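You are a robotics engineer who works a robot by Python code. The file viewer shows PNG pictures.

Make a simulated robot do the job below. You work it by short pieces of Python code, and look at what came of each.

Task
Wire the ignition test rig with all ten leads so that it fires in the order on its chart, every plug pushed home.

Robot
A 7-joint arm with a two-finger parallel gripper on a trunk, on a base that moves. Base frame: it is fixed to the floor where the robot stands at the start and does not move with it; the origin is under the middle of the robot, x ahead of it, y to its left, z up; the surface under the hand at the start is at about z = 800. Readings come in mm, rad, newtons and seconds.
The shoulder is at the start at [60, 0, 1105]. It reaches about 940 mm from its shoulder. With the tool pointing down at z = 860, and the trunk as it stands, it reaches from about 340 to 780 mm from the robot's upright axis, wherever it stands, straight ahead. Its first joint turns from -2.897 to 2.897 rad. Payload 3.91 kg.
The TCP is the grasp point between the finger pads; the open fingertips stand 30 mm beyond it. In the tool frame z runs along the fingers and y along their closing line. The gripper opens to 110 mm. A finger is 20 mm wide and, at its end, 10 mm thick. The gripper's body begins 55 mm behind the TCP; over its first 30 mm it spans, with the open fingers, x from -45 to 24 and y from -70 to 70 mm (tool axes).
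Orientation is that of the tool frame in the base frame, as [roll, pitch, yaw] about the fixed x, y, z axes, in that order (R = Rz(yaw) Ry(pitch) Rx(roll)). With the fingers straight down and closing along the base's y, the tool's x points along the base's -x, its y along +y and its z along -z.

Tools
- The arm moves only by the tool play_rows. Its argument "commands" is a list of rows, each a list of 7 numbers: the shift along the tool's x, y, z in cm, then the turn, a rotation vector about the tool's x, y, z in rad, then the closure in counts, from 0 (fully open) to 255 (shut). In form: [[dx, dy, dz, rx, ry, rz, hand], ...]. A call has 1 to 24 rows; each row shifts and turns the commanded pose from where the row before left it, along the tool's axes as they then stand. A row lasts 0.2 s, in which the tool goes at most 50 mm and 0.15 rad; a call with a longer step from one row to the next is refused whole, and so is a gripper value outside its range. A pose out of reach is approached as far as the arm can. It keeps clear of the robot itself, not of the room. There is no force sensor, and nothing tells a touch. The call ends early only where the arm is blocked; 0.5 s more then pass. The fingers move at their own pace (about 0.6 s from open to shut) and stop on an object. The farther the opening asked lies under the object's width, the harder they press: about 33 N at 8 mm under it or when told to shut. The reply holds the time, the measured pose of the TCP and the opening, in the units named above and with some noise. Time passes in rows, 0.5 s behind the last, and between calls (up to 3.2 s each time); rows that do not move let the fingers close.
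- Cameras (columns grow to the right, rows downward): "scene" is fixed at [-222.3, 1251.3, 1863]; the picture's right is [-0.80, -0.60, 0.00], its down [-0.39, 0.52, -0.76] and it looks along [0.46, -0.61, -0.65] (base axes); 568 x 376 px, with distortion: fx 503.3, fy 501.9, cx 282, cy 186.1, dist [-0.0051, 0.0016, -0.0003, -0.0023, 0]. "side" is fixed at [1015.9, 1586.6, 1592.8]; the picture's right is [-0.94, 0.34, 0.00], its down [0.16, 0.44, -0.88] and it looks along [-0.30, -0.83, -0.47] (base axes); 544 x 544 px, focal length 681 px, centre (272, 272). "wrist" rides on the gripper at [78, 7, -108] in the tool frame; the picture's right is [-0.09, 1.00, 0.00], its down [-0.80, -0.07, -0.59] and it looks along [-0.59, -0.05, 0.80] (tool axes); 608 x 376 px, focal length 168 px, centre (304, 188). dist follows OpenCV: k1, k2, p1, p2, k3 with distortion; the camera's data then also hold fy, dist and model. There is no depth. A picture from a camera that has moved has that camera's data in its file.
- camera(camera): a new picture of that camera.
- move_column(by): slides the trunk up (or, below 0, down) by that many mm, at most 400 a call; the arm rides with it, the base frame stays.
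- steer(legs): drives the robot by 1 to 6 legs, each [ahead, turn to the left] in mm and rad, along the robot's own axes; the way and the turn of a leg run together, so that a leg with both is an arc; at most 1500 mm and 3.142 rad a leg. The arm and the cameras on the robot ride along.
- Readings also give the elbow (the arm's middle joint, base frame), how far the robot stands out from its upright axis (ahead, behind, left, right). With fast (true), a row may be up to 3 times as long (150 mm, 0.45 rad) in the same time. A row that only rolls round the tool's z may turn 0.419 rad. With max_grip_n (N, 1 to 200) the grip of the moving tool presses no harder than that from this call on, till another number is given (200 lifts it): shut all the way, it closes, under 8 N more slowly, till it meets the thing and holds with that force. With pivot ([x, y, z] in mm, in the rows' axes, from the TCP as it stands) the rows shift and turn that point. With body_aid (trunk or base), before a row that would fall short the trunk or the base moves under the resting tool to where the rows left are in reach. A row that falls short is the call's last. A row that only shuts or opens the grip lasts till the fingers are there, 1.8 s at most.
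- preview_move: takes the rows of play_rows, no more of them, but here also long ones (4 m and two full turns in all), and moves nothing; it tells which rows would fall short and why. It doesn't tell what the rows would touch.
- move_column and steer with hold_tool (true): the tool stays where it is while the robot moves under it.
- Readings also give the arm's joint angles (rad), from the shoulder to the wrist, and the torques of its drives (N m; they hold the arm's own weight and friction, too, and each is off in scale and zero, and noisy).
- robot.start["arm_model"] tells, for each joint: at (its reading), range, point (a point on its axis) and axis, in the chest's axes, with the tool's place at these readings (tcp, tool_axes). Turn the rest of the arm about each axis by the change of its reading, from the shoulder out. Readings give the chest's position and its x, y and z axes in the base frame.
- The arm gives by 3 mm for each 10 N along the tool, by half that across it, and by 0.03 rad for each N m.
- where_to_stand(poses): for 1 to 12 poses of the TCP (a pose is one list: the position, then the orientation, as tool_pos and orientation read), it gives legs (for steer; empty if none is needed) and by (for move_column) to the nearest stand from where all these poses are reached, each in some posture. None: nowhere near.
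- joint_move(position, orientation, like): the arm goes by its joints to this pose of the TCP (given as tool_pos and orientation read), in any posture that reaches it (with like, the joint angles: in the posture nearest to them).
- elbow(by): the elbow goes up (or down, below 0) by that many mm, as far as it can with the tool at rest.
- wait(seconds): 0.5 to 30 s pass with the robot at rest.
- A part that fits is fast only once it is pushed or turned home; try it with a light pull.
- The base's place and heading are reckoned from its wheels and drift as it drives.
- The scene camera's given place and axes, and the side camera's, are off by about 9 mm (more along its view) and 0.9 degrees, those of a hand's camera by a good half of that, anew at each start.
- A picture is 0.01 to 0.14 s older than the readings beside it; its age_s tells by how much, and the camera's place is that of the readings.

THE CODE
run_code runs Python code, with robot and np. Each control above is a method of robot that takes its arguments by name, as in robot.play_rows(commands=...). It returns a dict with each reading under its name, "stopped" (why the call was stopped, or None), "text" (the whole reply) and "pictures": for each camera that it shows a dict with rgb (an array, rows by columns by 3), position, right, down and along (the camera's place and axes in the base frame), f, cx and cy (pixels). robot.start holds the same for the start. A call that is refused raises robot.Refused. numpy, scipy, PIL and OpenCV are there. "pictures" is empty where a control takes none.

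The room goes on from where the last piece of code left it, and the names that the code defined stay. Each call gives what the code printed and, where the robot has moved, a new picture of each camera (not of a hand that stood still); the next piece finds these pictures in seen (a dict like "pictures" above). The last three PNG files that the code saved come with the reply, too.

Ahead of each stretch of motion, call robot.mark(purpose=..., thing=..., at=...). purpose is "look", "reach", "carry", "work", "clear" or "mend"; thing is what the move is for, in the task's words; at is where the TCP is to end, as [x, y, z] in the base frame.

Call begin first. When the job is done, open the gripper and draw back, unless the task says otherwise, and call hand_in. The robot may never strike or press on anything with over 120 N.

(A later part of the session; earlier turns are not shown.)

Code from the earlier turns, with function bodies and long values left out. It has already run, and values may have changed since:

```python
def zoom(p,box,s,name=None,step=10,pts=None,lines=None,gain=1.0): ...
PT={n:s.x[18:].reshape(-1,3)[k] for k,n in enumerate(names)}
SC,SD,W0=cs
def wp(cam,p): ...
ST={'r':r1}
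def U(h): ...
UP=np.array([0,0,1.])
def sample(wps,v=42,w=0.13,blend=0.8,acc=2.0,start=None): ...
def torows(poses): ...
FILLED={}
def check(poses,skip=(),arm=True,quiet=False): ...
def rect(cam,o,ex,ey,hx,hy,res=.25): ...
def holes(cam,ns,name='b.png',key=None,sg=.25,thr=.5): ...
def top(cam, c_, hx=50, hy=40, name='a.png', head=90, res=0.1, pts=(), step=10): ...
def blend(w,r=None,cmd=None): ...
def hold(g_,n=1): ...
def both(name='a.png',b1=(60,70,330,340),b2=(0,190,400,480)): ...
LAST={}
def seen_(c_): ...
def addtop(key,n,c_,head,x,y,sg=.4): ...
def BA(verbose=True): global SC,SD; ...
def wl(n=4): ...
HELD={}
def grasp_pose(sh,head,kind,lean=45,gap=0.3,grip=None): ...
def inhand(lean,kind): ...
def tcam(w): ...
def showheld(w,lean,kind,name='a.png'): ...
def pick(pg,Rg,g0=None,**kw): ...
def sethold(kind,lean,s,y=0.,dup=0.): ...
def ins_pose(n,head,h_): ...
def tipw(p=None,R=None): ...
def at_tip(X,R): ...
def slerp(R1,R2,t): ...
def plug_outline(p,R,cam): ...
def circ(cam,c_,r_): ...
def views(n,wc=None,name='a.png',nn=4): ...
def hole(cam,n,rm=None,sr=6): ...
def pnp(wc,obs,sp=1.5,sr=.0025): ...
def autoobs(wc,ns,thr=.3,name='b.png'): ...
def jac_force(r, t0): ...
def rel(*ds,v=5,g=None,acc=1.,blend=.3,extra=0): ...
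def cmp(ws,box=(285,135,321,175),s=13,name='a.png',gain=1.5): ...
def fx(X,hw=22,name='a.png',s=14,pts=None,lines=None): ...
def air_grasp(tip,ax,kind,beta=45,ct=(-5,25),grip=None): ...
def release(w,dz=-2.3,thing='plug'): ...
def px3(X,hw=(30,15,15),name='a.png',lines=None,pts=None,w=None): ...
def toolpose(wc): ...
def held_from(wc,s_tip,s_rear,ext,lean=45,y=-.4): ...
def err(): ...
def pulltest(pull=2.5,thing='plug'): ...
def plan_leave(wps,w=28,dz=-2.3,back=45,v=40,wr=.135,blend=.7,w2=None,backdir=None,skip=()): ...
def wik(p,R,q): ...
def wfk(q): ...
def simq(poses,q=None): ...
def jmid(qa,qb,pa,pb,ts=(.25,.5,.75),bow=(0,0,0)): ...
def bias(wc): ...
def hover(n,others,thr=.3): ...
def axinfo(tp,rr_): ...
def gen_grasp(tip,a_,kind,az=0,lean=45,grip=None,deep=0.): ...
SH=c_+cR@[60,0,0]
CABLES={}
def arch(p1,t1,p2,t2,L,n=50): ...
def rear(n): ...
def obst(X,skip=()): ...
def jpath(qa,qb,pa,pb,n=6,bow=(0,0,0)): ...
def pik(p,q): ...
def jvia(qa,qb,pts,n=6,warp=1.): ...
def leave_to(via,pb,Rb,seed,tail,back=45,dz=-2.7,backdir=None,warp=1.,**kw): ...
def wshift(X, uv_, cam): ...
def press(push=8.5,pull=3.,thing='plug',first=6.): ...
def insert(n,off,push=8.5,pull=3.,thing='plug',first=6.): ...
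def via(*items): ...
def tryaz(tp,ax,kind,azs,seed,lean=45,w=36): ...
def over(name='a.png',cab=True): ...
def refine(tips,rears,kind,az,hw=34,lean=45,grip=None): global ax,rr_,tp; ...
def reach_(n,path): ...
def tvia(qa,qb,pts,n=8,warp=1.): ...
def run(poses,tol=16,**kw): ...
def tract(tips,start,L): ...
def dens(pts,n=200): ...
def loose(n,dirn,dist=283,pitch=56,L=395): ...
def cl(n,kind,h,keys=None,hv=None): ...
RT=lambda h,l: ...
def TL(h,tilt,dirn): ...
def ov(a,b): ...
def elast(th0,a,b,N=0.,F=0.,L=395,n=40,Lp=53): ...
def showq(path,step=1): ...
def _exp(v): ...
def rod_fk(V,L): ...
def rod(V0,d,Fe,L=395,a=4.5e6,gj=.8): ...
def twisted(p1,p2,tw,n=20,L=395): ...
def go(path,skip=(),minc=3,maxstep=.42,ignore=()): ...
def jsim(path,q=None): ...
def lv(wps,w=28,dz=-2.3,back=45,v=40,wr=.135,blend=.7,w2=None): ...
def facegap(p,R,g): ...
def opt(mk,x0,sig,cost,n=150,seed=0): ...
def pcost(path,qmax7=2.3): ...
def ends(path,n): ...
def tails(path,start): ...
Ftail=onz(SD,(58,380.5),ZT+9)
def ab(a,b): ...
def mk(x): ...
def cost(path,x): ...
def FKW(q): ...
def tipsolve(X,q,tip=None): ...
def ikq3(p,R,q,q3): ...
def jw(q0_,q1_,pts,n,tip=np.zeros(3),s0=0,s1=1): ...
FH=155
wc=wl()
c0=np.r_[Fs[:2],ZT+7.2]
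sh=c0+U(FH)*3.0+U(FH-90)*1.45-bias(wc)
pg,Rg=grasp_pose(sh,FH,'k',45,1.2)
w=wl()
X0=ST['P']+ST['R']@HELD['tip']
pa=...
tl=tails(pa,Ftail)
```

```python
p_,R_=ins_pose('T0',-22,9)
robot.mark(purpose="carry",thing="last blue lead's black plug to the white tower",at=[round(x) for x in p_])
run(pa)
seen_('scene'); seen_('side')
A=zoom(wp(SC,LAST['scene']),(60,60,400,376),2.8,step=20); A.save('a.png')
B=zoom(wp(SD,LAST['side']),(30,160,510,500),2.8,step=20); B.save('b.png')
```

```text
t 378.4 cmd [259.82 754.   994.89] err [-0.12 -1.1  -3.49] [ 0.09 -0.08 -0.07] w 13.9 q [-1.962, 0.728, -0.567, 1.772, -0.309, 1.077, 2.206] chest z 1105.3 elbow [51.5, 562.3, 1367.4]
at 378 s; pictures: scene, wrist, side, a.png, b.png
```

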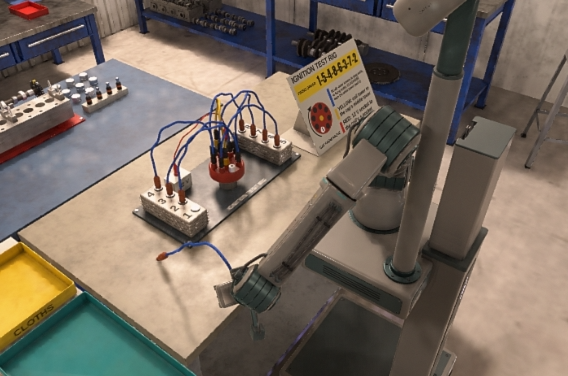

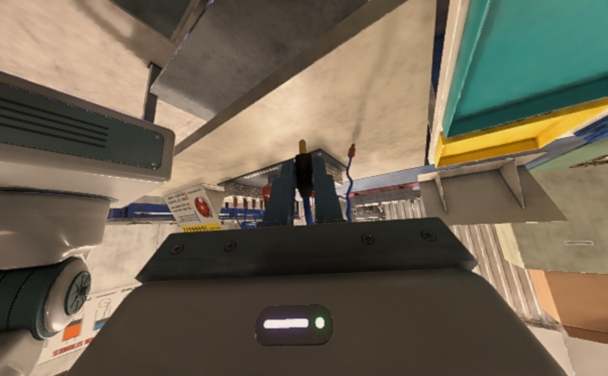

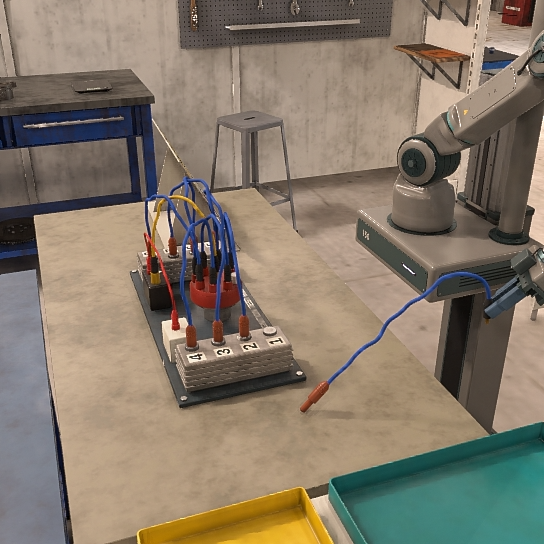

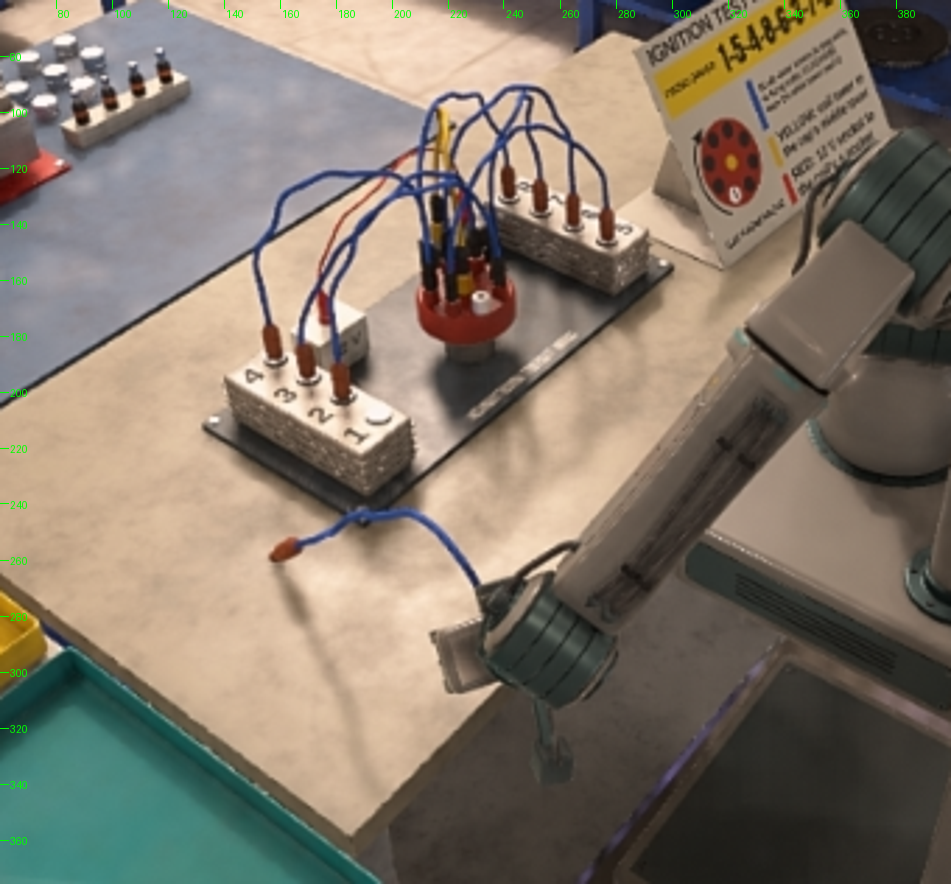

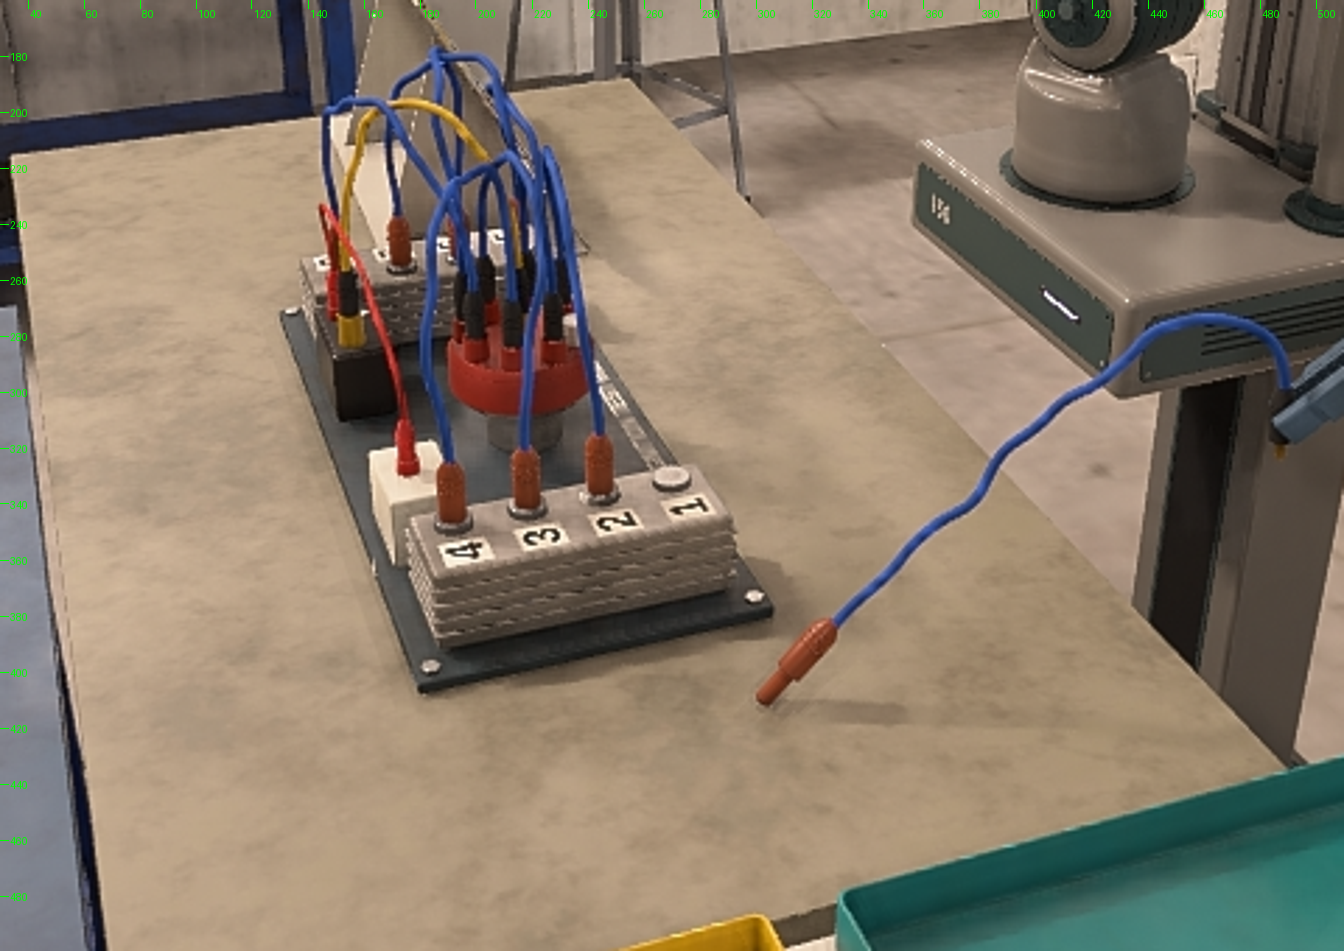

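```python
Ftl,e_=ab((273,559),(763,701)); print(Ftl,e_)
h=-22; T0=PT['T0']; qs=np.array(ST['r']['joint angles'])
p_,R_=ins_pose('T0',h,9); Xm=T0+UP*22-U(h)*34; pm=at_tip(Xm,RT(h,45))
qe=ikq3(pm,RT(h,45),[-.8,.6,-.8,2.4,-.45,-.55,1.0],-.72); print(qe)
TP=dens([ST['P']+ST['R']@HELD['tip'],(365,610,948),(490,475,946),Xm],6); W=[]
for s,X in list(zip(np.linspace(0,1,6),TP))[1:]:
    q=tipsolve(X,qs+(qe-qs)*s); p,R=FKW(q); print(round(s,1),X.round(),'z',R[:,2],'ax',R@HELD['ax'],q,np.linalg.norm(p-R[:,2]*205-SH).round(),np.linalg.norm((X-Ftl)[:2]).round()); W.append((p,R,255))
W[-1]=(pm,RT(h,45),255,.8)
pb=sample(W+[(at_tip(T0+UP*15-U(h)*8,R_),R_,255,.45),(p_,R_,255,.3)],v=42,blend=.8)
go(pb,skip=('T0',)); showq(pb,2); print(np.array([p+R@HELD['tip']-T0 for p,R,_ in pb[-8:]]).round(1))
print(robot.preview_move(commands=torows(pb))['text'])
```

```text
[612.71 698.95 803.91] [array([ 0. , -0.2]), array([0.2, 0.3])]
[-1.    0.48 -0.72  2.43  0.86 -0.33 -0.06]
0.2 [331. 661. 947.] z [ 0.23 -0.21 -0.95] ax [-0.42  0.18 -0.89] [-1.7   0.46 -0.6   2.07 -0.07  0.8   1.75] 439.0 284.0
0.4 [392. 581. 948.] z [ 0.12  0.02 -0.99] ax [-0.49  0.42 -0.77] [-1.39  0.27 -0.63  2.31  0.16  0.51  1.3 ] 364.0 250.0
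0.6 [460. 507. 946.] z [ 0.28  0.13 -0.95] ax [-0.34  0.54 -0.77] [-1.14  0.2  -0.66  2.46  0.39  0.23  0.85] 317.0 245.0
0.8 [530. 435. 942.] z [ 0.5   0.01 -0.87] ax [-0.15  0.42 -0.9 ] [-1.02  0.26 -0.69  2.5   0.63 -0.05  0.39] 304.0 277.0
1.0 [601. 363. 934.] z [ 0.66 -0.26 -0.71] ax [-0.  0. -1.] [-1.    0.48 -0.72  2.43  0.86 -0.33 -0.06] 327.0 336.0
20 rows; nearest [(('fing', 'plugT1'), (8.3, 19)), (('fing', 'plugT7'), (8.6, 19)), (('fing', '~5'), (11.2, 19)), (('fing', '~2'), (11.7, 19)), (('fing', 'plugTC'), (28.0, 19)), (('body', '~2'), (30.8, 19))]
 q end [-1.17  0.75 -1.04  2.35 -0.2  -0.23  1.09  0.03  0.  ] 
 min [-1.94  0.19 -1.09  1.79 -0.3  -0.23  1.09  0.    0.  ] 
 max [-1.02  0.75 -0.5   2.49  0.07  1.06  2.18  0.05  0.02]  max step [0.13 0.09 0.16 0.1  0.11 0.11 0.15]
OK 0.16 0.0
[266. 747. 995.] z [ 0.55 -0.32 -0.77] [-1.94  0.7  -0.56  1.79 -0.3   1.06  2.18] 0.0
[306. 698. 998.] z [ 0.37 -0.26 -0.89] [-1.79  0.53 -0.54  1.98 -0.23  0.88  2.01] 0.0
[352. 639. 999.] z [ 0.21 -0.15 -0.97] [-1.57  0.38 -0.51  2.15 -0.12  0.71  1.76] 0.0
[398. 574. 998.] z [ 0.16 -0.   -0.99] [-1.32  0.25 -0.5   2.31 -0.    0.51  1.48] 0.0
[446. 510. 997.] z [ 0.24  0.09 -0.97] [-1.1   0.19 -0.51  2.43  0.07  0.3   1.22] 0.0
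[495. 451. 994.] z [ 0.41  0.06 -0.91] [-1.06  0.22 -0.65  2.48 -0.06  0.09  1.17] 0.0
[533. 412. 990.] z [ 0.53 -0.06 -0.85] [-1.23  0.36 -0.93  2.48 -0.17 -0.06  1.17] 0.0
[560. 389. 986.] z [ 0.6  -0.18 -0.78] [-1.3   0.54 -1.06  2.45 -0.18 -0.13  1.12] 0.0
[587. 370. 981.] z [ 0.65 -0.26 -0.72] [-1.28  0.7  -1.09  2.41 -0.18 -0.2   1.09] 0.0
[610. 360. 971.] z [ 0.66 -0.26 -0.71] [-1.18  0.74 -1.04  2.36 -0.2  -0.23  1.09] 0.0
[613. 358. 970.] z [ 0.66 -0.26 -0.71] [-1.17  0.75 -1.04  2.35 -0.2  -0.23  1.09] 0.0
[[-86.9  68.5  26.9]
 [-71.5  52.7  25. ]
 [-56.6  37.7  23.5]
 [-41.5  23.5  22.1]
 [-26.2  12.3  19.6]
 [-11.9   5.   15.1]
 [ -2.8   1.2  10.6]
 [  0.    0.    9. ]]
every row is in reach
at 378 s; pictures: scene, wrist, side
```

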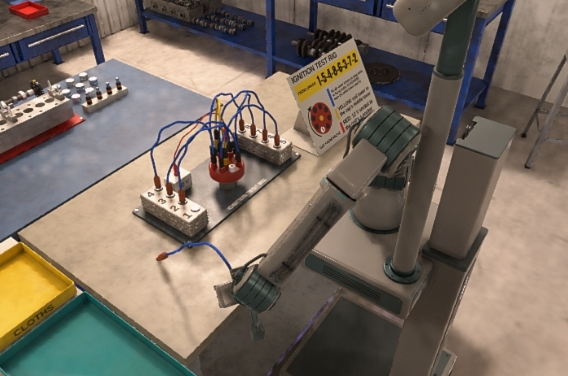

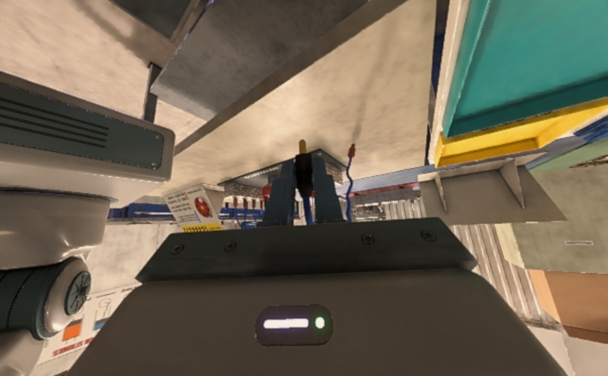

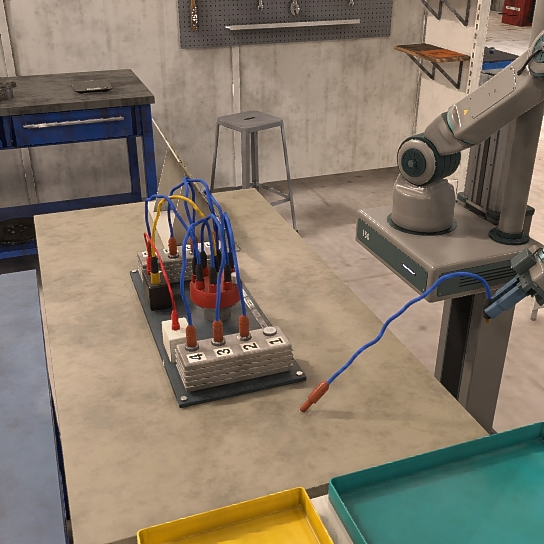

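```python
qe=ikq3(pm,RT(h,45),[-.8,.6,-.8,2.4,-.45,-.55,1.0],-1.05); print(qe)
W=[]
for s,X in list(zip(np.linspace(0,1,6),TP))[1:]:
    q=tipsolve(X,qs+(qe-qs)*s); p,R=FKW(q); print(round(s,1),X.round(),'z',R[:,2],'ax',R@HELD['ax'],q,np.linalg.norm(p-R[:,2]*205-SH).round()); W.append((p,R,255))
W[-1]=(pm,RT(h,45),255,.8)
pb=sample(W+[(at_tip(T0+UP*15-U(h)*8,R_),R_,255,.45),(p_,R_,255,.3)],v=42,blend=.8)
ok=go(pb,skip=('T0',)); showq(pb,2)
```

```text
[-1.27  0.65 -1.05  2.43  0.15 -0.21  0.74]
0.2 [331. 661. 947.] z [ 0.38 -0.27 -0.88] ax [-0.28  0.1  -0.95] [-1.85  0.51 -0.66  2.06 -0.22  0.82  1.91] 441.0
0.4 [392. 581. 948.] z [ 0.26 -0.14 -0.95] ax [-0.38  0.27 -0.88] [-1.65  0.34 -0.76  2.29 -0.13  0.56  1.62] 373.0
0.6 [460. 507. 946.] z [ 0.31 -0.02 -0.95] ax [-0.31  0.41 -0.86] [-1.43  0.27 -0.86  2.41 -0.03  0.31  1.33] 332.0
0.8 [530. 435. 942.] z [ 0.48 -0.07 -0.88] ax [-0.16  0.35 -0.92] [-1.3   0.35 -0.95  2.46  0.06  0.05  1.03] 318.0
1.0 [601. 363. 934.] z [ 0.66 -0.26 -0.71] ax [-0.  0. -1.] [-1.27  0.65 -1.05  2.43  0.15 -0.21  0.74] 327.0
19 rows; nearest [(('fing', 'plugT1'), (8.3, 18)), (('fing', 'plugT7'), (8.6, 18)), (('fing', '~5'), (11.2, 18)), (('fing', '~2'), (11.7, 18)), (('fing', 'plugTC'), (28.0, 18)), (('body', '~2'), (30.8, 18))]
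 q end [-1.24  0.83 -1.13  2.35 -0.55 -0.27  1.48  0.03  0.  ] 
 min [-1.95  0.24 -1.17  1.8  -0.55 -0.27  1.48  0.    0.  ] 
 max [-1.24  0.83 -0.57  2.45 -0.26  1.06  2.19  0.03  0.01]  max step [0.09 0.11 0.1  0.11 0.08 0.1  0.09]
OK 0.11 0.0
[266. 746. 995.] z [ 0.55 -0.32 -0.77] [-1.95  0.7  -0.57  1.8  -0.31  1.06  2.19] 0.0
[309. 691. 998.] z [ 0.44 -0.29 -0.85] [-1.84  0.55 -0.57  2.   -0.3   0.89  2.06] 0.0
[ 357.  627. 1000.] z [ 0.33 -0.21 -0.92] [-1.68  0.4  -0.6   2.18 -0.28  0.71  1.9 ] 0.0
[ 406.  563. 1000.] z [ 0.28 -0.12 -0.95] [-1.5   0.29 -0.64  2.32 -0.26  0.52  1.72] 0.0
[457. 501. 998.] z [ 0.33 -0.05 -0.94] [-1.33  0.24 -0.7   2.41 -0.29  0.33  1.58] 0.0
[507. 443. 994.] z [ 0.44 -0.07 -0.89] [-1.28  0.3  -0.86  2.45 -0.44  0.13  1.56] 0.0
[543. 407. 989.] z [ 0.54 -0.15 -0.83] [-1.34  0.48 -1.04  2.44 -0.53 -0.03  1.54] 0.0
[572. 381. 984.] z [ 0.62 -0.24 -0.75] [-1.36  0.69 -1.16  2.43 -0.54 -0.17  1.5 ] 0.0
[601. 363. 976.] z [ 0.65 -0.26 -0.71] [-1.28  0.81 -1.16  2.38 -0.54 -0.25  1.48] 0.0
[613. 358. 970.] z [ 0.66 -0.26 -0.71] [-1.24  0.83 -1.13  2.35 -0.55 -0.27  1.48] 0.0
at 378 s; pictures: none, as the robot has not moved
```

```python
qe=ikq3(pm,RT(h,45),[-.8,.6,-.8,2.4,-.45,-.55,1.0],-.95)
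W=[]
for s,X in list(zip(np.linspace(0,1,6),TP))[1:]:
    q=tipsolve(X,qs+(qe-qs)*s); p,R=FKW(q); W.append((p,R,255))
W[-1]=(pm,RT(h,45),255,.8)
pb=sample(W+[(at_tip(T0+UP*15-U(h)*8,R_),R_,255,.45),(p_,R_,255,.3)],v=42,blend=.8)
if go(pb,skip=('T0',)) and 'every row' in robot.preview_move(commands=torows(pb))['text']:
    run(pb+pb[-1:])
    off=hover('T0',[],thr=.5)
    over('c.png',cab=False)
```

```text
19 rows; nearest [(('fing', 'plugT1'), (8.3, 18)), (('fing', 'plugT7'), (8.6, 18)), (('fing', '~5'), (11.2, 18)), (('fing', '~2'), (11.7, 18)), (('fing', 'plugTC'), (28.0, 18)), (('body', '~2'), (30.8, 18))]
 q end [-1.21  0.79 -1.09  2.35 -0.4  -0.25  1.31  0.03  0.  ] 
 min [-1.94  0.21 -1.14  1.8  -0.4  -0.25  1.31  0.    0.  ] 
 max [-1.16  0.79 -0.55  2.46 -0.12  1.06  2.18  0.04  0.02]  max step [0.11 0.1  0.12 0.11 0.1  0.1  0.12]
OK 0.12 0.0
t 382.4 cmd [612.69 358.48 969.75] err [-1.99 -1.38 -4.05] [-0.27 -0.18  0.24] w 13.9 q [-1.211, 0.801, -1.084, 2.36, -0.367, -0.26, 1.288] chest z 1105.3 elbow [271.5, 556.4, 1355.4]
tip est [-0.98 -0.47  6.76]
pnp shift [-0.2   0.8  -1.1   0.02  0.02  0.01] sd [1.28 0.75 0.83] res {'T0': (0.0, -0.1)}
tip off [-1.19  0.39  5.58] axis tilt [ 0.12 -0.21]
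at 383 s; pictures: scene, wrist, side, a.png, b.png, c.png
```

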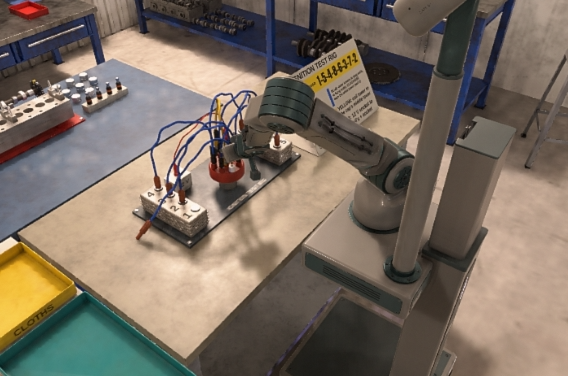

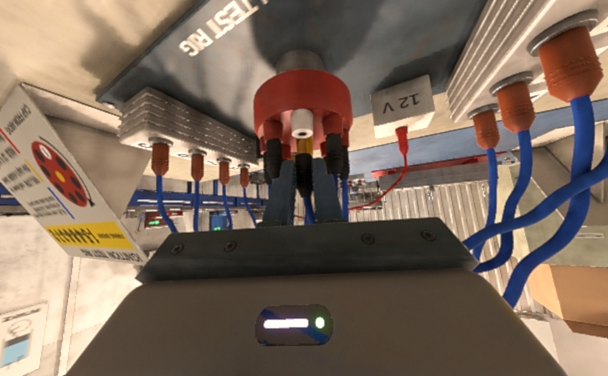

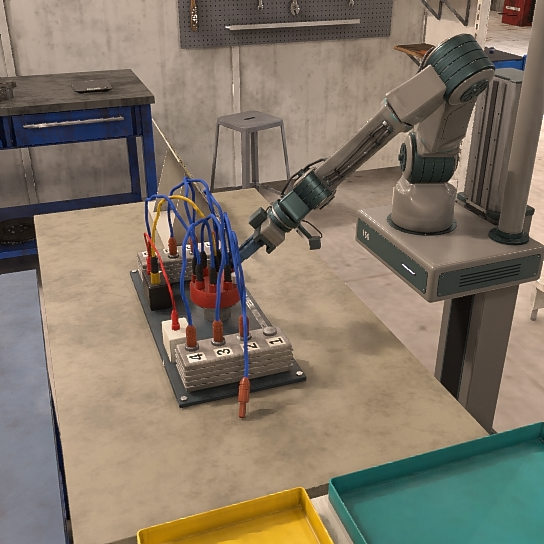

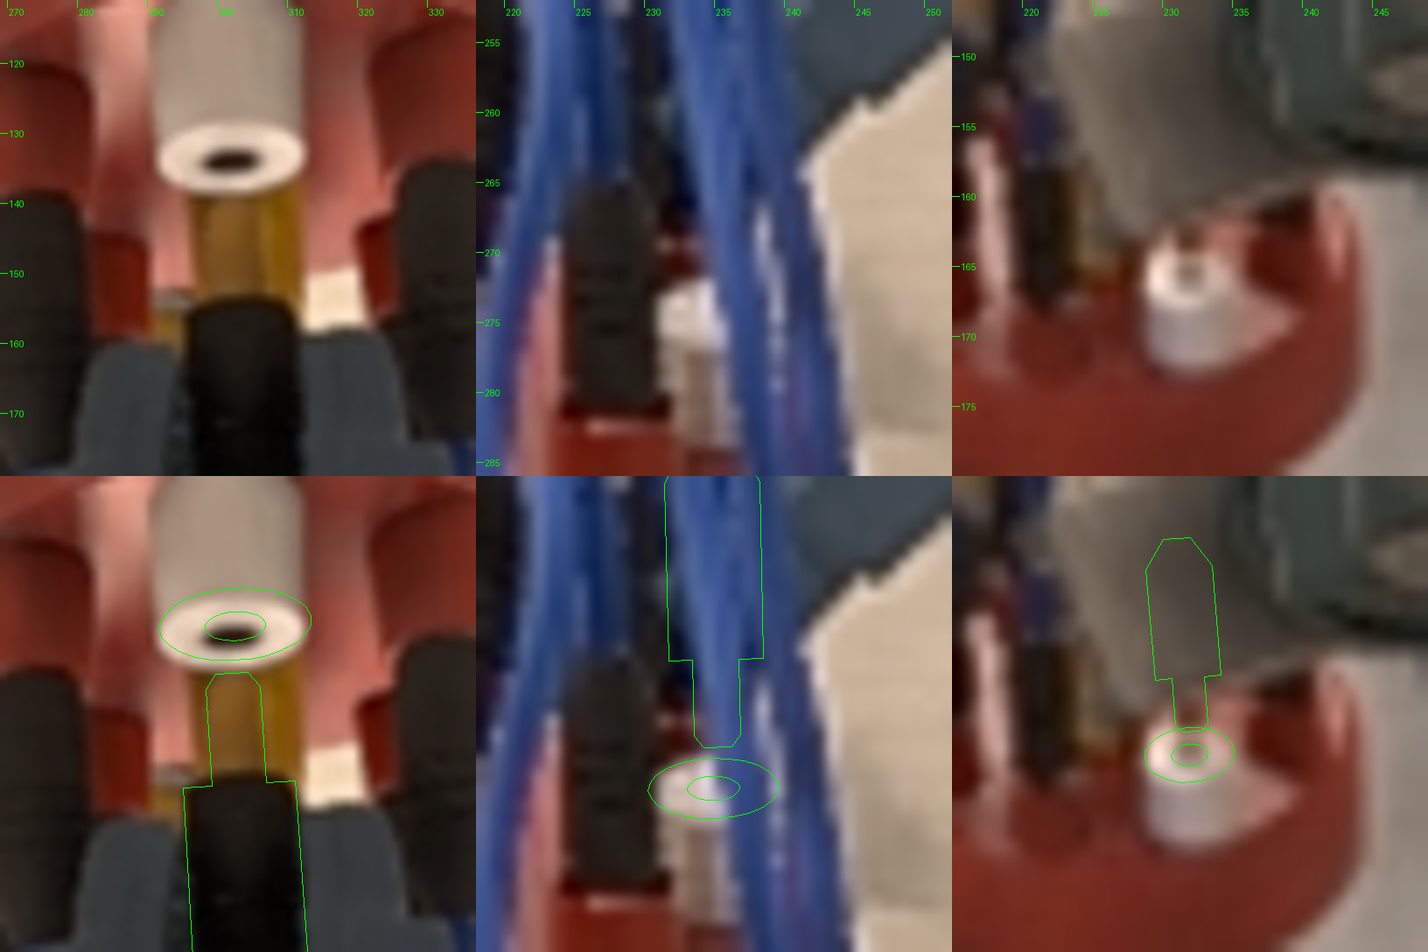

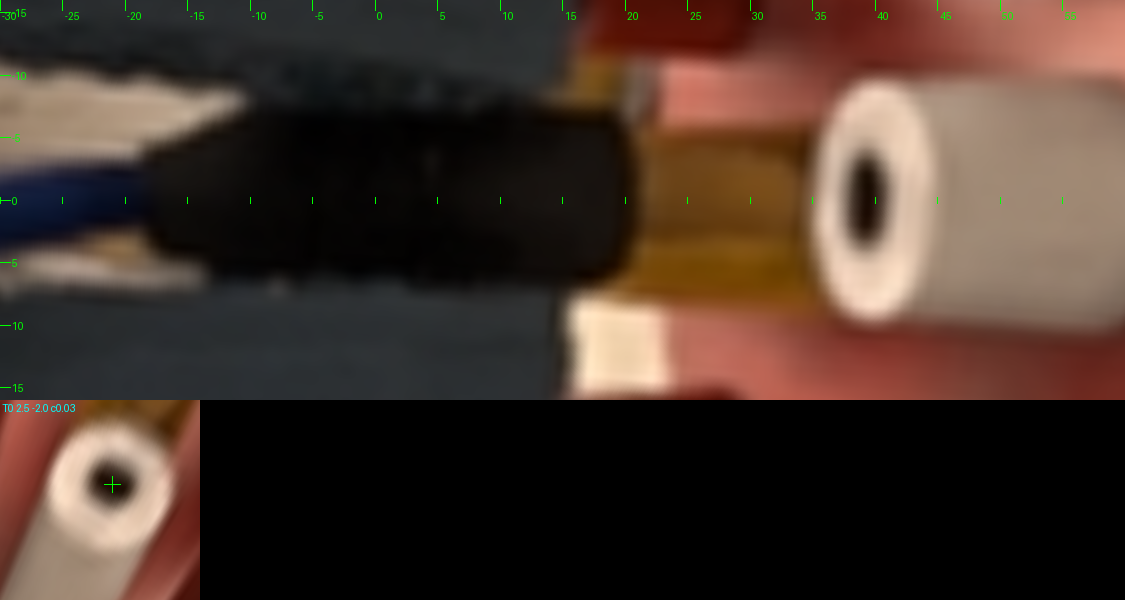

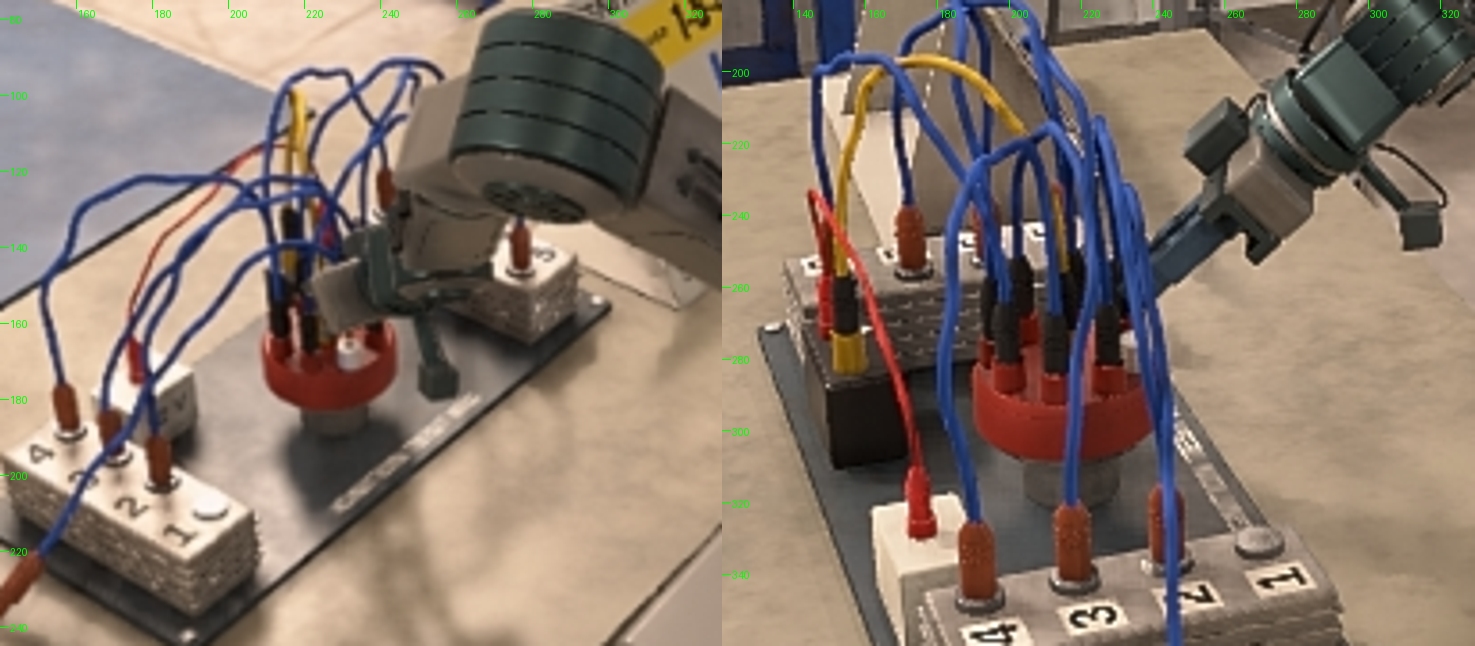

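```python
off=np.array([-.7,-.15,5.8])
insert('T0',off,push=9,pull=1.9,thing="last blue lead's black plug in the white tower")
```

```text
t 384.6 cmd [613.39 358.63 957.95] err [-2.19 -0.23 -1.05] [-0.14 -0.17  0.24] w 13.9 q [-1.194, 0.829, -1.065, 2.358, -0.353, -0.284, 1.293] chest z 1105.2 elbow [279.2, 561.5, 1349.4]
entered: err change [-0.2   1.15  3.  ] force [-2.31  2.86  2.68]
t 386.1 cmd [615.48 357.78 939.95] err [-5.28  1.02  4.95] [-0.27 -0.73 -0.01] w 13.9 q [-1.187, 0.878, -1.049, 2.358, -0.316, -0.321, 1.299] chest z 1106.6 elbow [282.8, 572.2, 1335.9]
pressed: give 9.3 force [-4.49  3.35 20.39]
t 387.2 cmd [613.39 358.63 951.15] err [-1.39  0.37 -4.45] [-0.05  0.48  0.14] w 13.9 q [-1.176, 0.848, -1.038, 2.354, -0.337, -0.297, 1.29] chest z 1105.0 elbow [282.8, 565.9, 1340.5]
pull: hand rose 1.8 give -0.1 force [-2.22  2.85 -7.39]
at 387 s; pictures: scene, wrist, side, a.png
```

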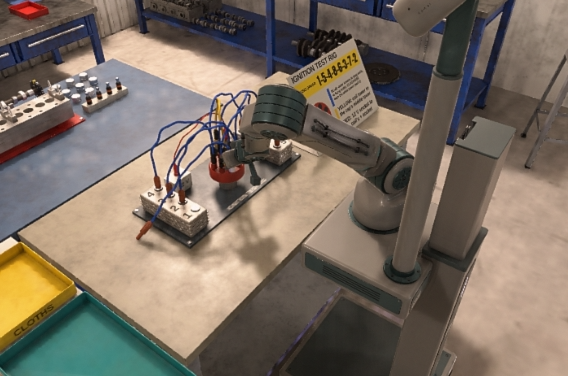

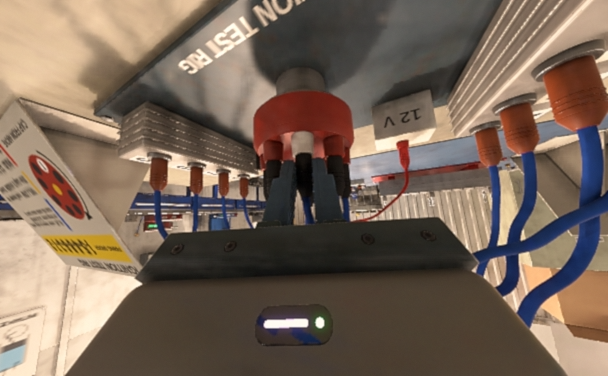

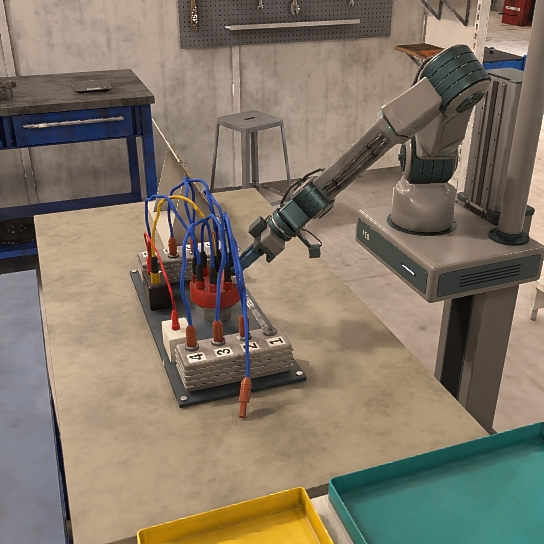

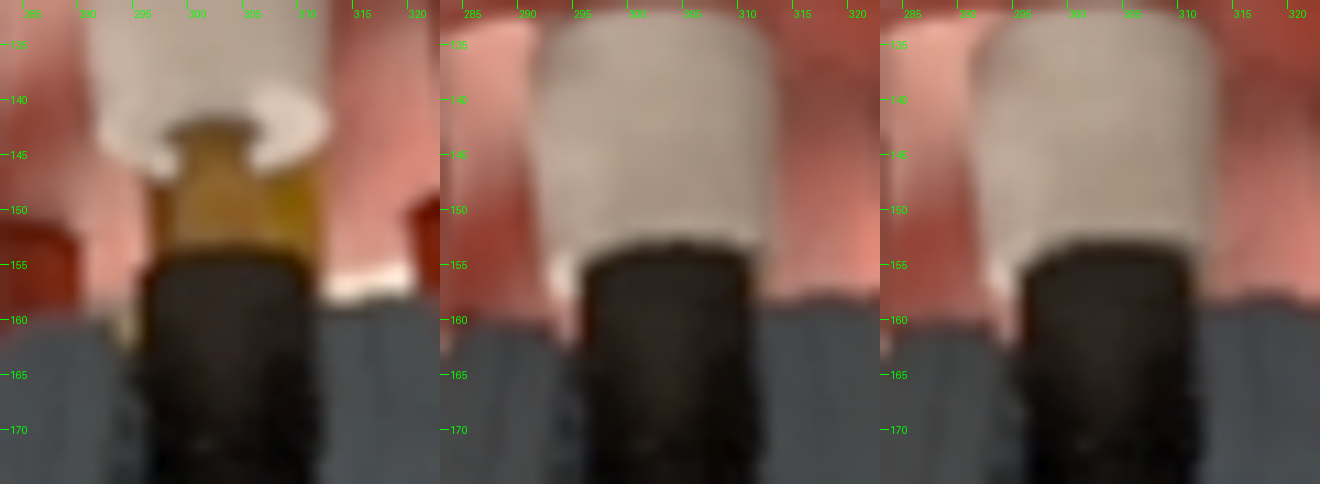

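```python
for k in ('in','press','pull'):
    p,R=toolpose(LAST[k]); print(k,p,p+R@HELD['tip']-PT['T0'])
w=wl(10); p,R=toolpose(w); print('now',p,p+R@HELD['tip']-PT['T0'],p-ST['P'])
cmp([LAST['press'],w],box=(272,120,332,180),s=11,gain=1.4)
```

```text
in [611.93 358.39 957.66] [-0.64 -0.11 -3.03]
press [611.83 358.74 943.5 ] [ -0.3    0.1  -16.99]
pull [612.5  359.05 948.11] [ -0.47   0.61 -12.75]
now [612.5  359.05 948.11] [ -0.47   0.61 -12.75] [-0.89  0.43 -3.03]
at 387 s; pictures: a.png
```

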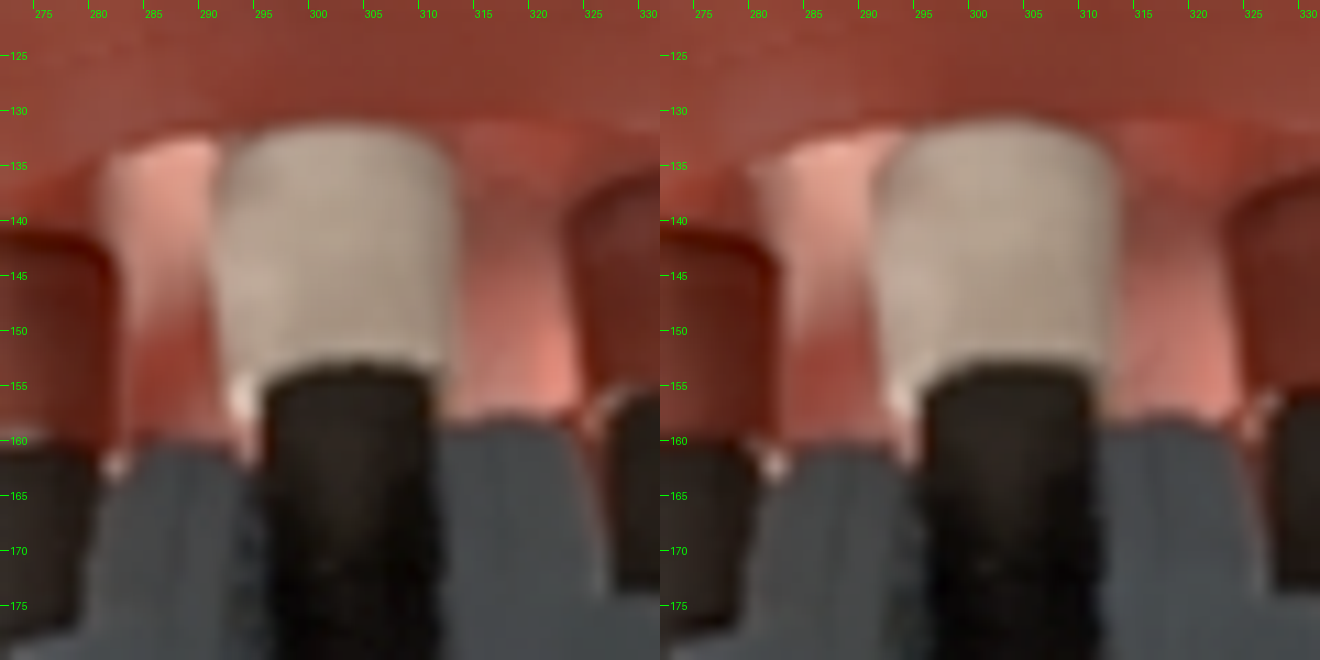

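```python
release(21,-2.4,thing="last blue lead's black plug")
FILLED['T0']=(7.2,38)
over('b.png',cab=False)
t3=fx(np.array([712,660,832.]),hw=24,s=14)
```

```text
t 387.9 cmd [613.39 358.63 948.75] err [-0.89 -0.93 -0.25] [-0.24 -0.31  0.09] w 20.8 q [-1.182, 0.86, -1.047, 2.358, -0.325, -0.309, 1.29] chest z 1105.5 elbow [281.7, 567.9, 1340.7]
at 388 s; pictures: scene, wrist, side, b.png, a.png
```

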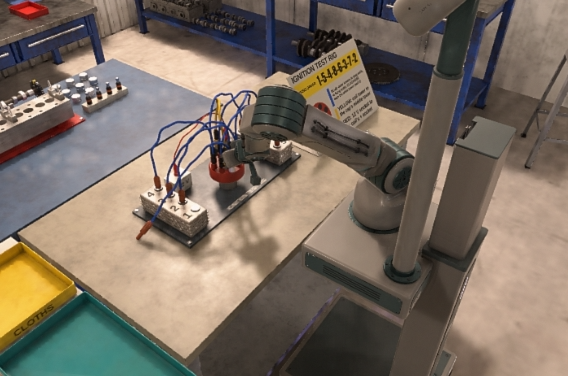

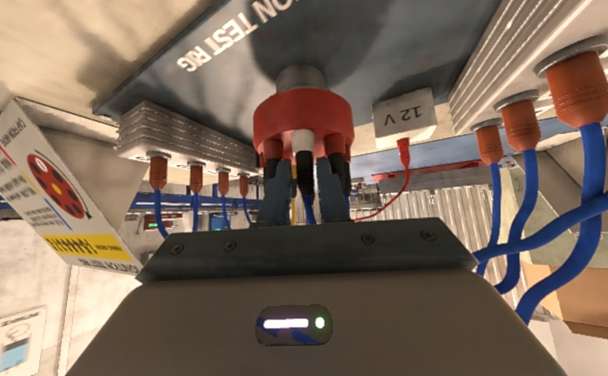

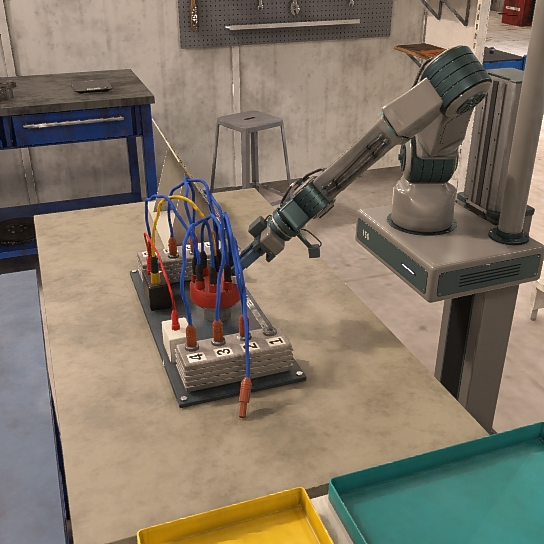

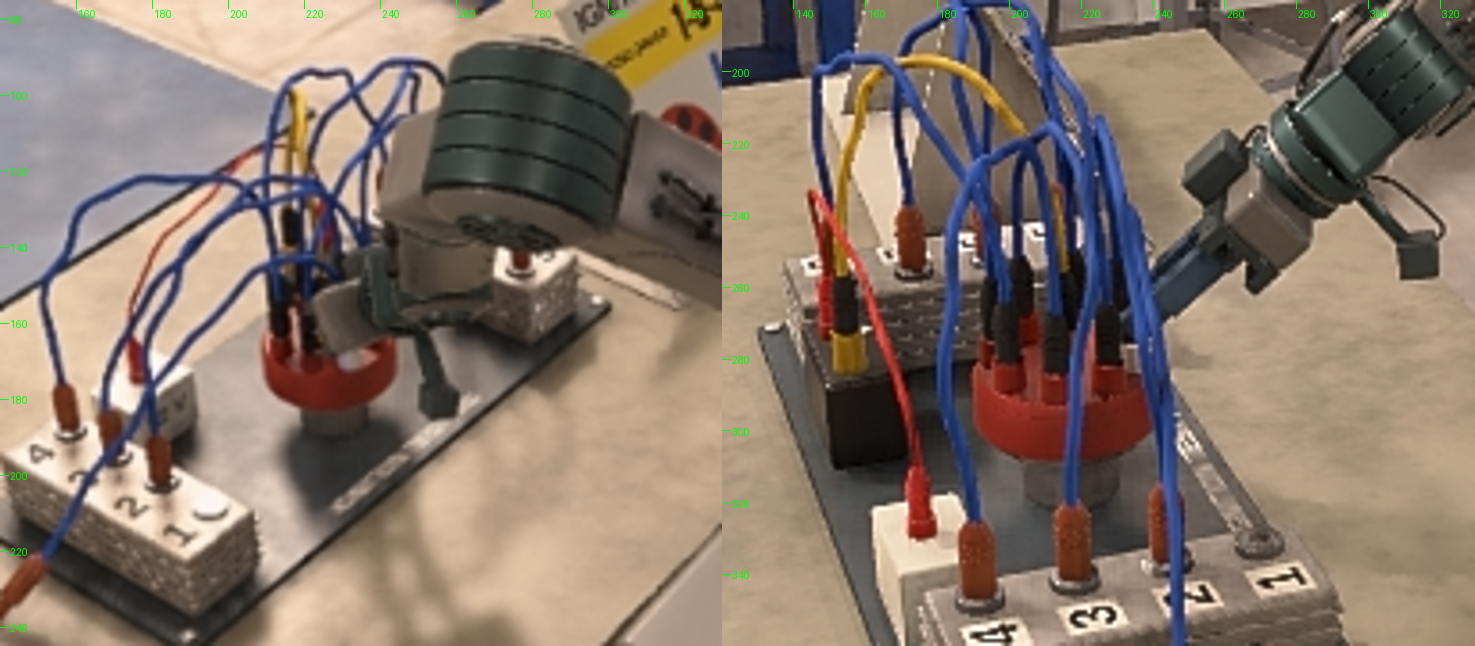

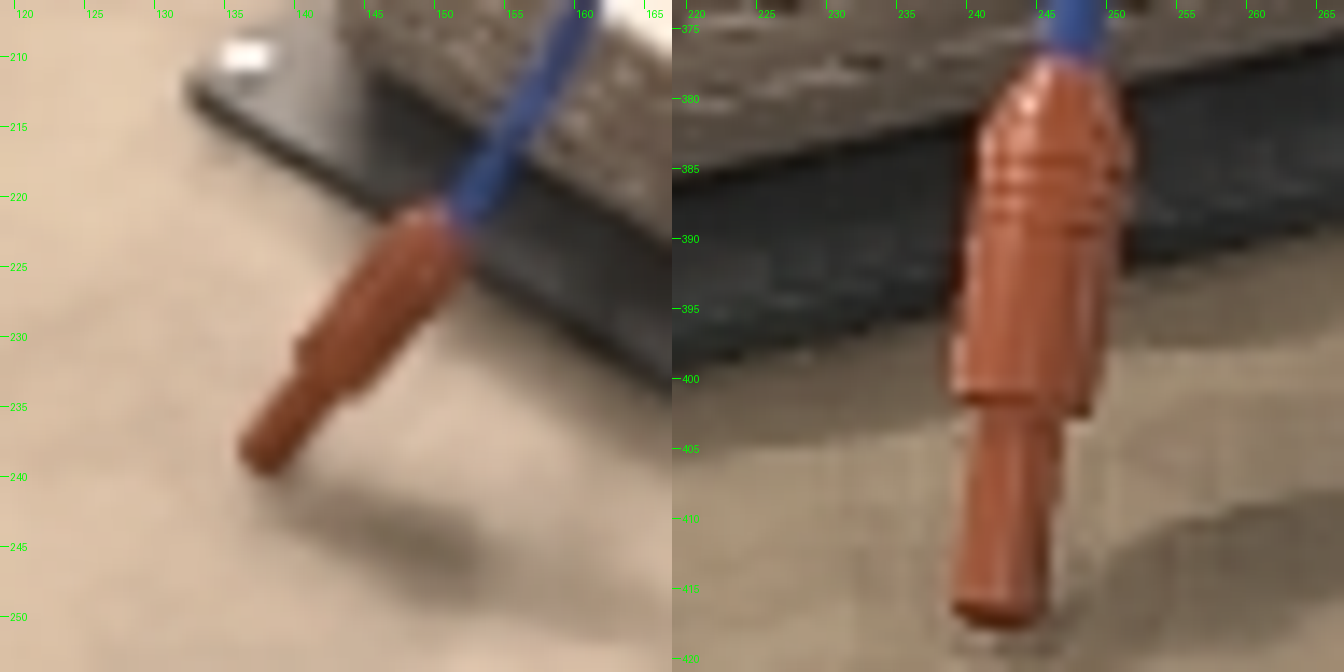

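```python
tp=t3((257,463),(996,612)); rr_=t3((455,215),(1078,58)); ax=axinfo(tp,rr_)
G1=ov((130,425),(1171,500)); G2=ov((205,320),(1160,380)); G3=ov((280,260),(1140,250)); print(G1,G2,G3)
CABLES['loose']=dens([rear('T0'),rear('T0')+[2,8,30],G3,G2,G1,rr_],40)
tryaz(tp,ax,'o',range(0,61,10),[-.8,1.1,-.3,1.2,0,1.,1.])
for hh in (-80,-70,-60,-50,-40,-30): print(hh,cl('W1','o',hh))
az=25
pg,Rg=gen_grasp(tp,ax,'o',az); pre=pg-Rg[:,2]*34
qs=np.array(ST['r']['joint angles'])
qe=ikq3(pre,Rg,[-.9,1.1,-.58,1.33,.3,.64,1.95],-.5); print(qe,pre,pg)
pb0=ST['P']-ST['R'][:,2]*52+[0,0,8]
Wj=jw(qs,qe,[pb0,(555,450,985),(590,580,970),(665,660,935),pre],6)
path=lv([(p,R) for p,R,q in Wj[:-1]]+[(pre,Rg,.8)],w=21,dz=0,back=52,w2=38,blend=.6)
go(path,skip=('T0',)); showq(path,2)
for i in range(6): print(i,round(path[i][2]),[(k,v[0]) for k,v in check(path[i:i+1],arm=False,quiet=True)[:4]])
```

```text
[720.37 678.97 803.41] 0.3
[695.47 635.85 855.05] 0.3
len 71.7 head 60.0 pitch 46.0
[676.1  551.31 930.93] [664.24 477.34 975.27] [ 648.22  404.89 1008.57]
0 z [-0.01 -0.02 -1.  ] wrist [ 707.  655. 1068.] 665.0 [-0.78  1.17 -0.51  1.09  0.54  1.03  2.38] 0.0 [('fing-plate', 25.1), ('fing-table', 32.2), ('fing-blockL', 38.4), ('body-blockL', 48.7)]
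10 z [ 0.1  -0.07 -0.99] wrist [ 681.  668. 1066.] 651.0 [-0.86  1.14 -0.55  1.17  0.49  0.91  2.31] 0.0 [('fing-table', 28.8), ('fing-plate', 29.4), ('fing-blockL', 43.0), ('body-blockL', 53.2)]
20 z [ 0.22 -0.11 -0.97] wrist [ 655.  677. 1061.] 635.0 [-0.93  1.12 -0.59  1.26  0.43  0.78  2.24] 0.0 [('fing-table', 25.3), ('fing-plate', 33.8), ('fing-blockL', 47.2), ('body-blockL', 54.2)]
30 z [ 0.33 -0.13 -0.93] wrist [ 628.  683. 1053.] 617.0 [-1.01  1.11 -0.63  1.35  0.39  0.63  2.19] 0.0 [('fing-table', 22.0), ('fing-plate', 32.6), ('body-blockL', 49.0), ('fing-blockL', 50.7)]
40 z [ 0.44 -0.14 -0.89] wrist [ 602.  684. 1041.] 599.0 [-1.09  1.12 -0.68  1.44  0.35  0.49  2.13] 0.0 [('fing-table', 18.9), ('fing-plate', 28.1), ('body-blockL', 43.1), ('fing-blockL', 53.5)]
50 z [ 0.55 -0.13 -0.82] wrist [ 577.  682. 1027.] 581.0 [-1.16  1.14 -0.73  1.53  0.33  0.34  2.07] 0.0 [('fing-table', 16.0), ('fing-plate', 24.1), ('body-blockL', 36.8), ('fing-blockL', 49.8)]
60 z [ 0.65 -0.1  -0.75] wrist [ 554.  675. 1011.] 562.0 [-1.24  1.17 -0.78  1.61  0.34  0.18  2.  ] 0.0 [('fing-table', 13.6), ('fing-plate', 20.5), ('body-blockL', 30.2), ('fing-blockL', 46.4)]
-80 [('f:blockL', 13.8), ('f:plugW2', 16.2), ('f:W2', 16.7)]
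-70 [('f:blockL', 13.8), ('f:plugW2', 15.4), ('f:W2', 19.6)]
-60 [('f:blockL', 13.8), ('f:plugW2', 16.4), ('f:W2', 22.4)]
-50 [('f:blockL', 13.8), ('f:plugW2', 18.9), ('f:W2', 25.3)]
-40 [('f:blockL', 13.8), ('f:plugW2', 22.6), ('f:W2', 28.3)]
-30 [('f:blockL', 13.8), ('f:plugW2', 26.9), ('f:W2', 31.4)]
[-0.93  1.02 -0.5   1.34  0.22  0.72  2.33] [687.93 659.42 894.36] [697.23 655.21 861.93]
17 rows; nearest [(('fing', 'plugT0'), (2.7, 0)), (('fing', 'plugT1'), (5.1, 0)), (('fing', 'plugT7'), (5.9, 0)), (('fing', '~loose'), (7.5, 0)), (('fing', '~5'), (11.6, 0)), (('fing', '~2'), (13.1, 0))]
 q end [-1.02  1.07 -0.67  1.34  0.44  0.75  2.19  0.    0.  ] 
 min [-1.36  0.51 -1.15  1.34 -0.34 -0.29  1.27  0.    0.  ] 
 max [-1.02  1.07 -0.67  2.42  0.44  0.75  2.19  0.02  0.  ]  max step [0.08 0.08 0.07 0.14 0.08 0.11 0.09]
NOT OK 0.14 0.0
[609. 360. 954.] z [ 0.66 -0.26 -0.71] [-1.2   0.83 -1.06  2.36 -0.33 -0.29  1.29] 0.0
[583. 374. 987.] z [ 0.65 -0.26 -0.71] [-1.34  0.71 -1.15  2.42 -0.34 -0.19  1.27] 0.0
[567. 411. 989.] z [ 0.61 -0.16 -0.77] [-1.35  0.57 -1.07  2.42 -0.27 -0.12  1.37] 0.0
[561. 458. 984.] z [ 0.58 -0.08 -0.81] [-1.3   0.51 -0.92  2.37 -0.16 -0.06  1.51] 0.0
[579. 532. 975.] z [ 0.53 -0.1  -0.84] [-1.31  0.61 -0.82  2.16  0.    0.15  1.68] 0.0
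[609. 598. 961.] z [ 0.47 -0.11 -0.87] [-1.26  0.74 -0.75  1.9   0.17  0.36  1.84] 0.0
[648. 639. 939.] z [ 0.41 -0.13 -0.91] [-1.16  0.89 -0.71  1.63  0.3   0.54  2.  ] 0.0
[675. 653. 909.] z [ 0.32 -0.13 -0.94] [-1.07  1.01 -0.68  1.44  0.4   0.68  2.12] 0.0
[688. 659. 894.] z [ 0.27 -0.12 -0.95] [-1.02  1.07 -0.67  1.34  0.44  0.75  2.19] 0.0
0 206 [(('fing', 'plugT0'), 2.7), (('fing', 'plugT1'), 5.1), (('fing', 'plugT7'), 5.9), (('fing', '~loose'), 7.5)]
1 206 [(('fing', 'plugT0'), 8.6), (('fing', '~loose'), 9.8), (('fing', 'plugT1'), 17.3), (('fing', 'plugT7'), 17.6)]
2 206 [(('fing', '~loose'), 23.3), (('fing', 'plugT0'), 29.9), (('fing', '~5'), 34.9), (('fing', '~2'), 37.0)]
3 196 [(('fing', '~loose'), 37.2), (('fing', 'plugT0'), 42.6), (('fing', '~5'), 49.6), (('fing', 'plugT1'), 53.3)]
4 185 [(('fing', '~loose'), 50.1), (('fing', 'plugT0'), 54.9), (('fing', '~5'), 65.1), (('fing', 'plugT1'), 66.3)]
5 174 [(('fing', '~loose'), 54.9), (('fing', 'plugT0'), 72.2), (('body', '~2'), 77.3), (('fing', 'plugT1'), 79.6)]
at 388 s; pictures: none, as the robot has not moved
```

```python
CABLES['Gplug']=dens([tp,rr_],12)
w_=check(path[4:],arm=False)
if w_[0][1][0]>8 and 'every row' in robot.preview_move(commands=torows(path))['text']:
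    robot.mark(purpose="reach",thing="last blue lead's orange plug",at=[round(x) for x in pg])
    run(path+path[-1:])
    t3=px3((tp+rr_)/2,hw=(40,22,18),lines=[np.array([tp,rr_])])
```

```text
13 rows; nearest [(('fing', '~loose'), (20.9, 12)), (('fing', '~Gplug'), (20.9, 12)), (('fing', 'blockL'), (45.2, 7)), (('fing', '~2'), (45.8, 4)), (('fing', 'plugT0'), (54.9, 0)), (('fing', 'table'), (55.8, 12))]
t 391.6 cmd [687.93 659.42 894.36] err [-0.53 -0.72 -2.36] [-0.12  0.19 -0.09] w 38.1 q [-1.025, 1.075, -0.675, 1.339, 0.454, 0.756, 2.187] chest z 1104.5 elbow [339.9, 589.7, 1257.1]
at 392 s; pictures: scene, wrist, side, a.png
```

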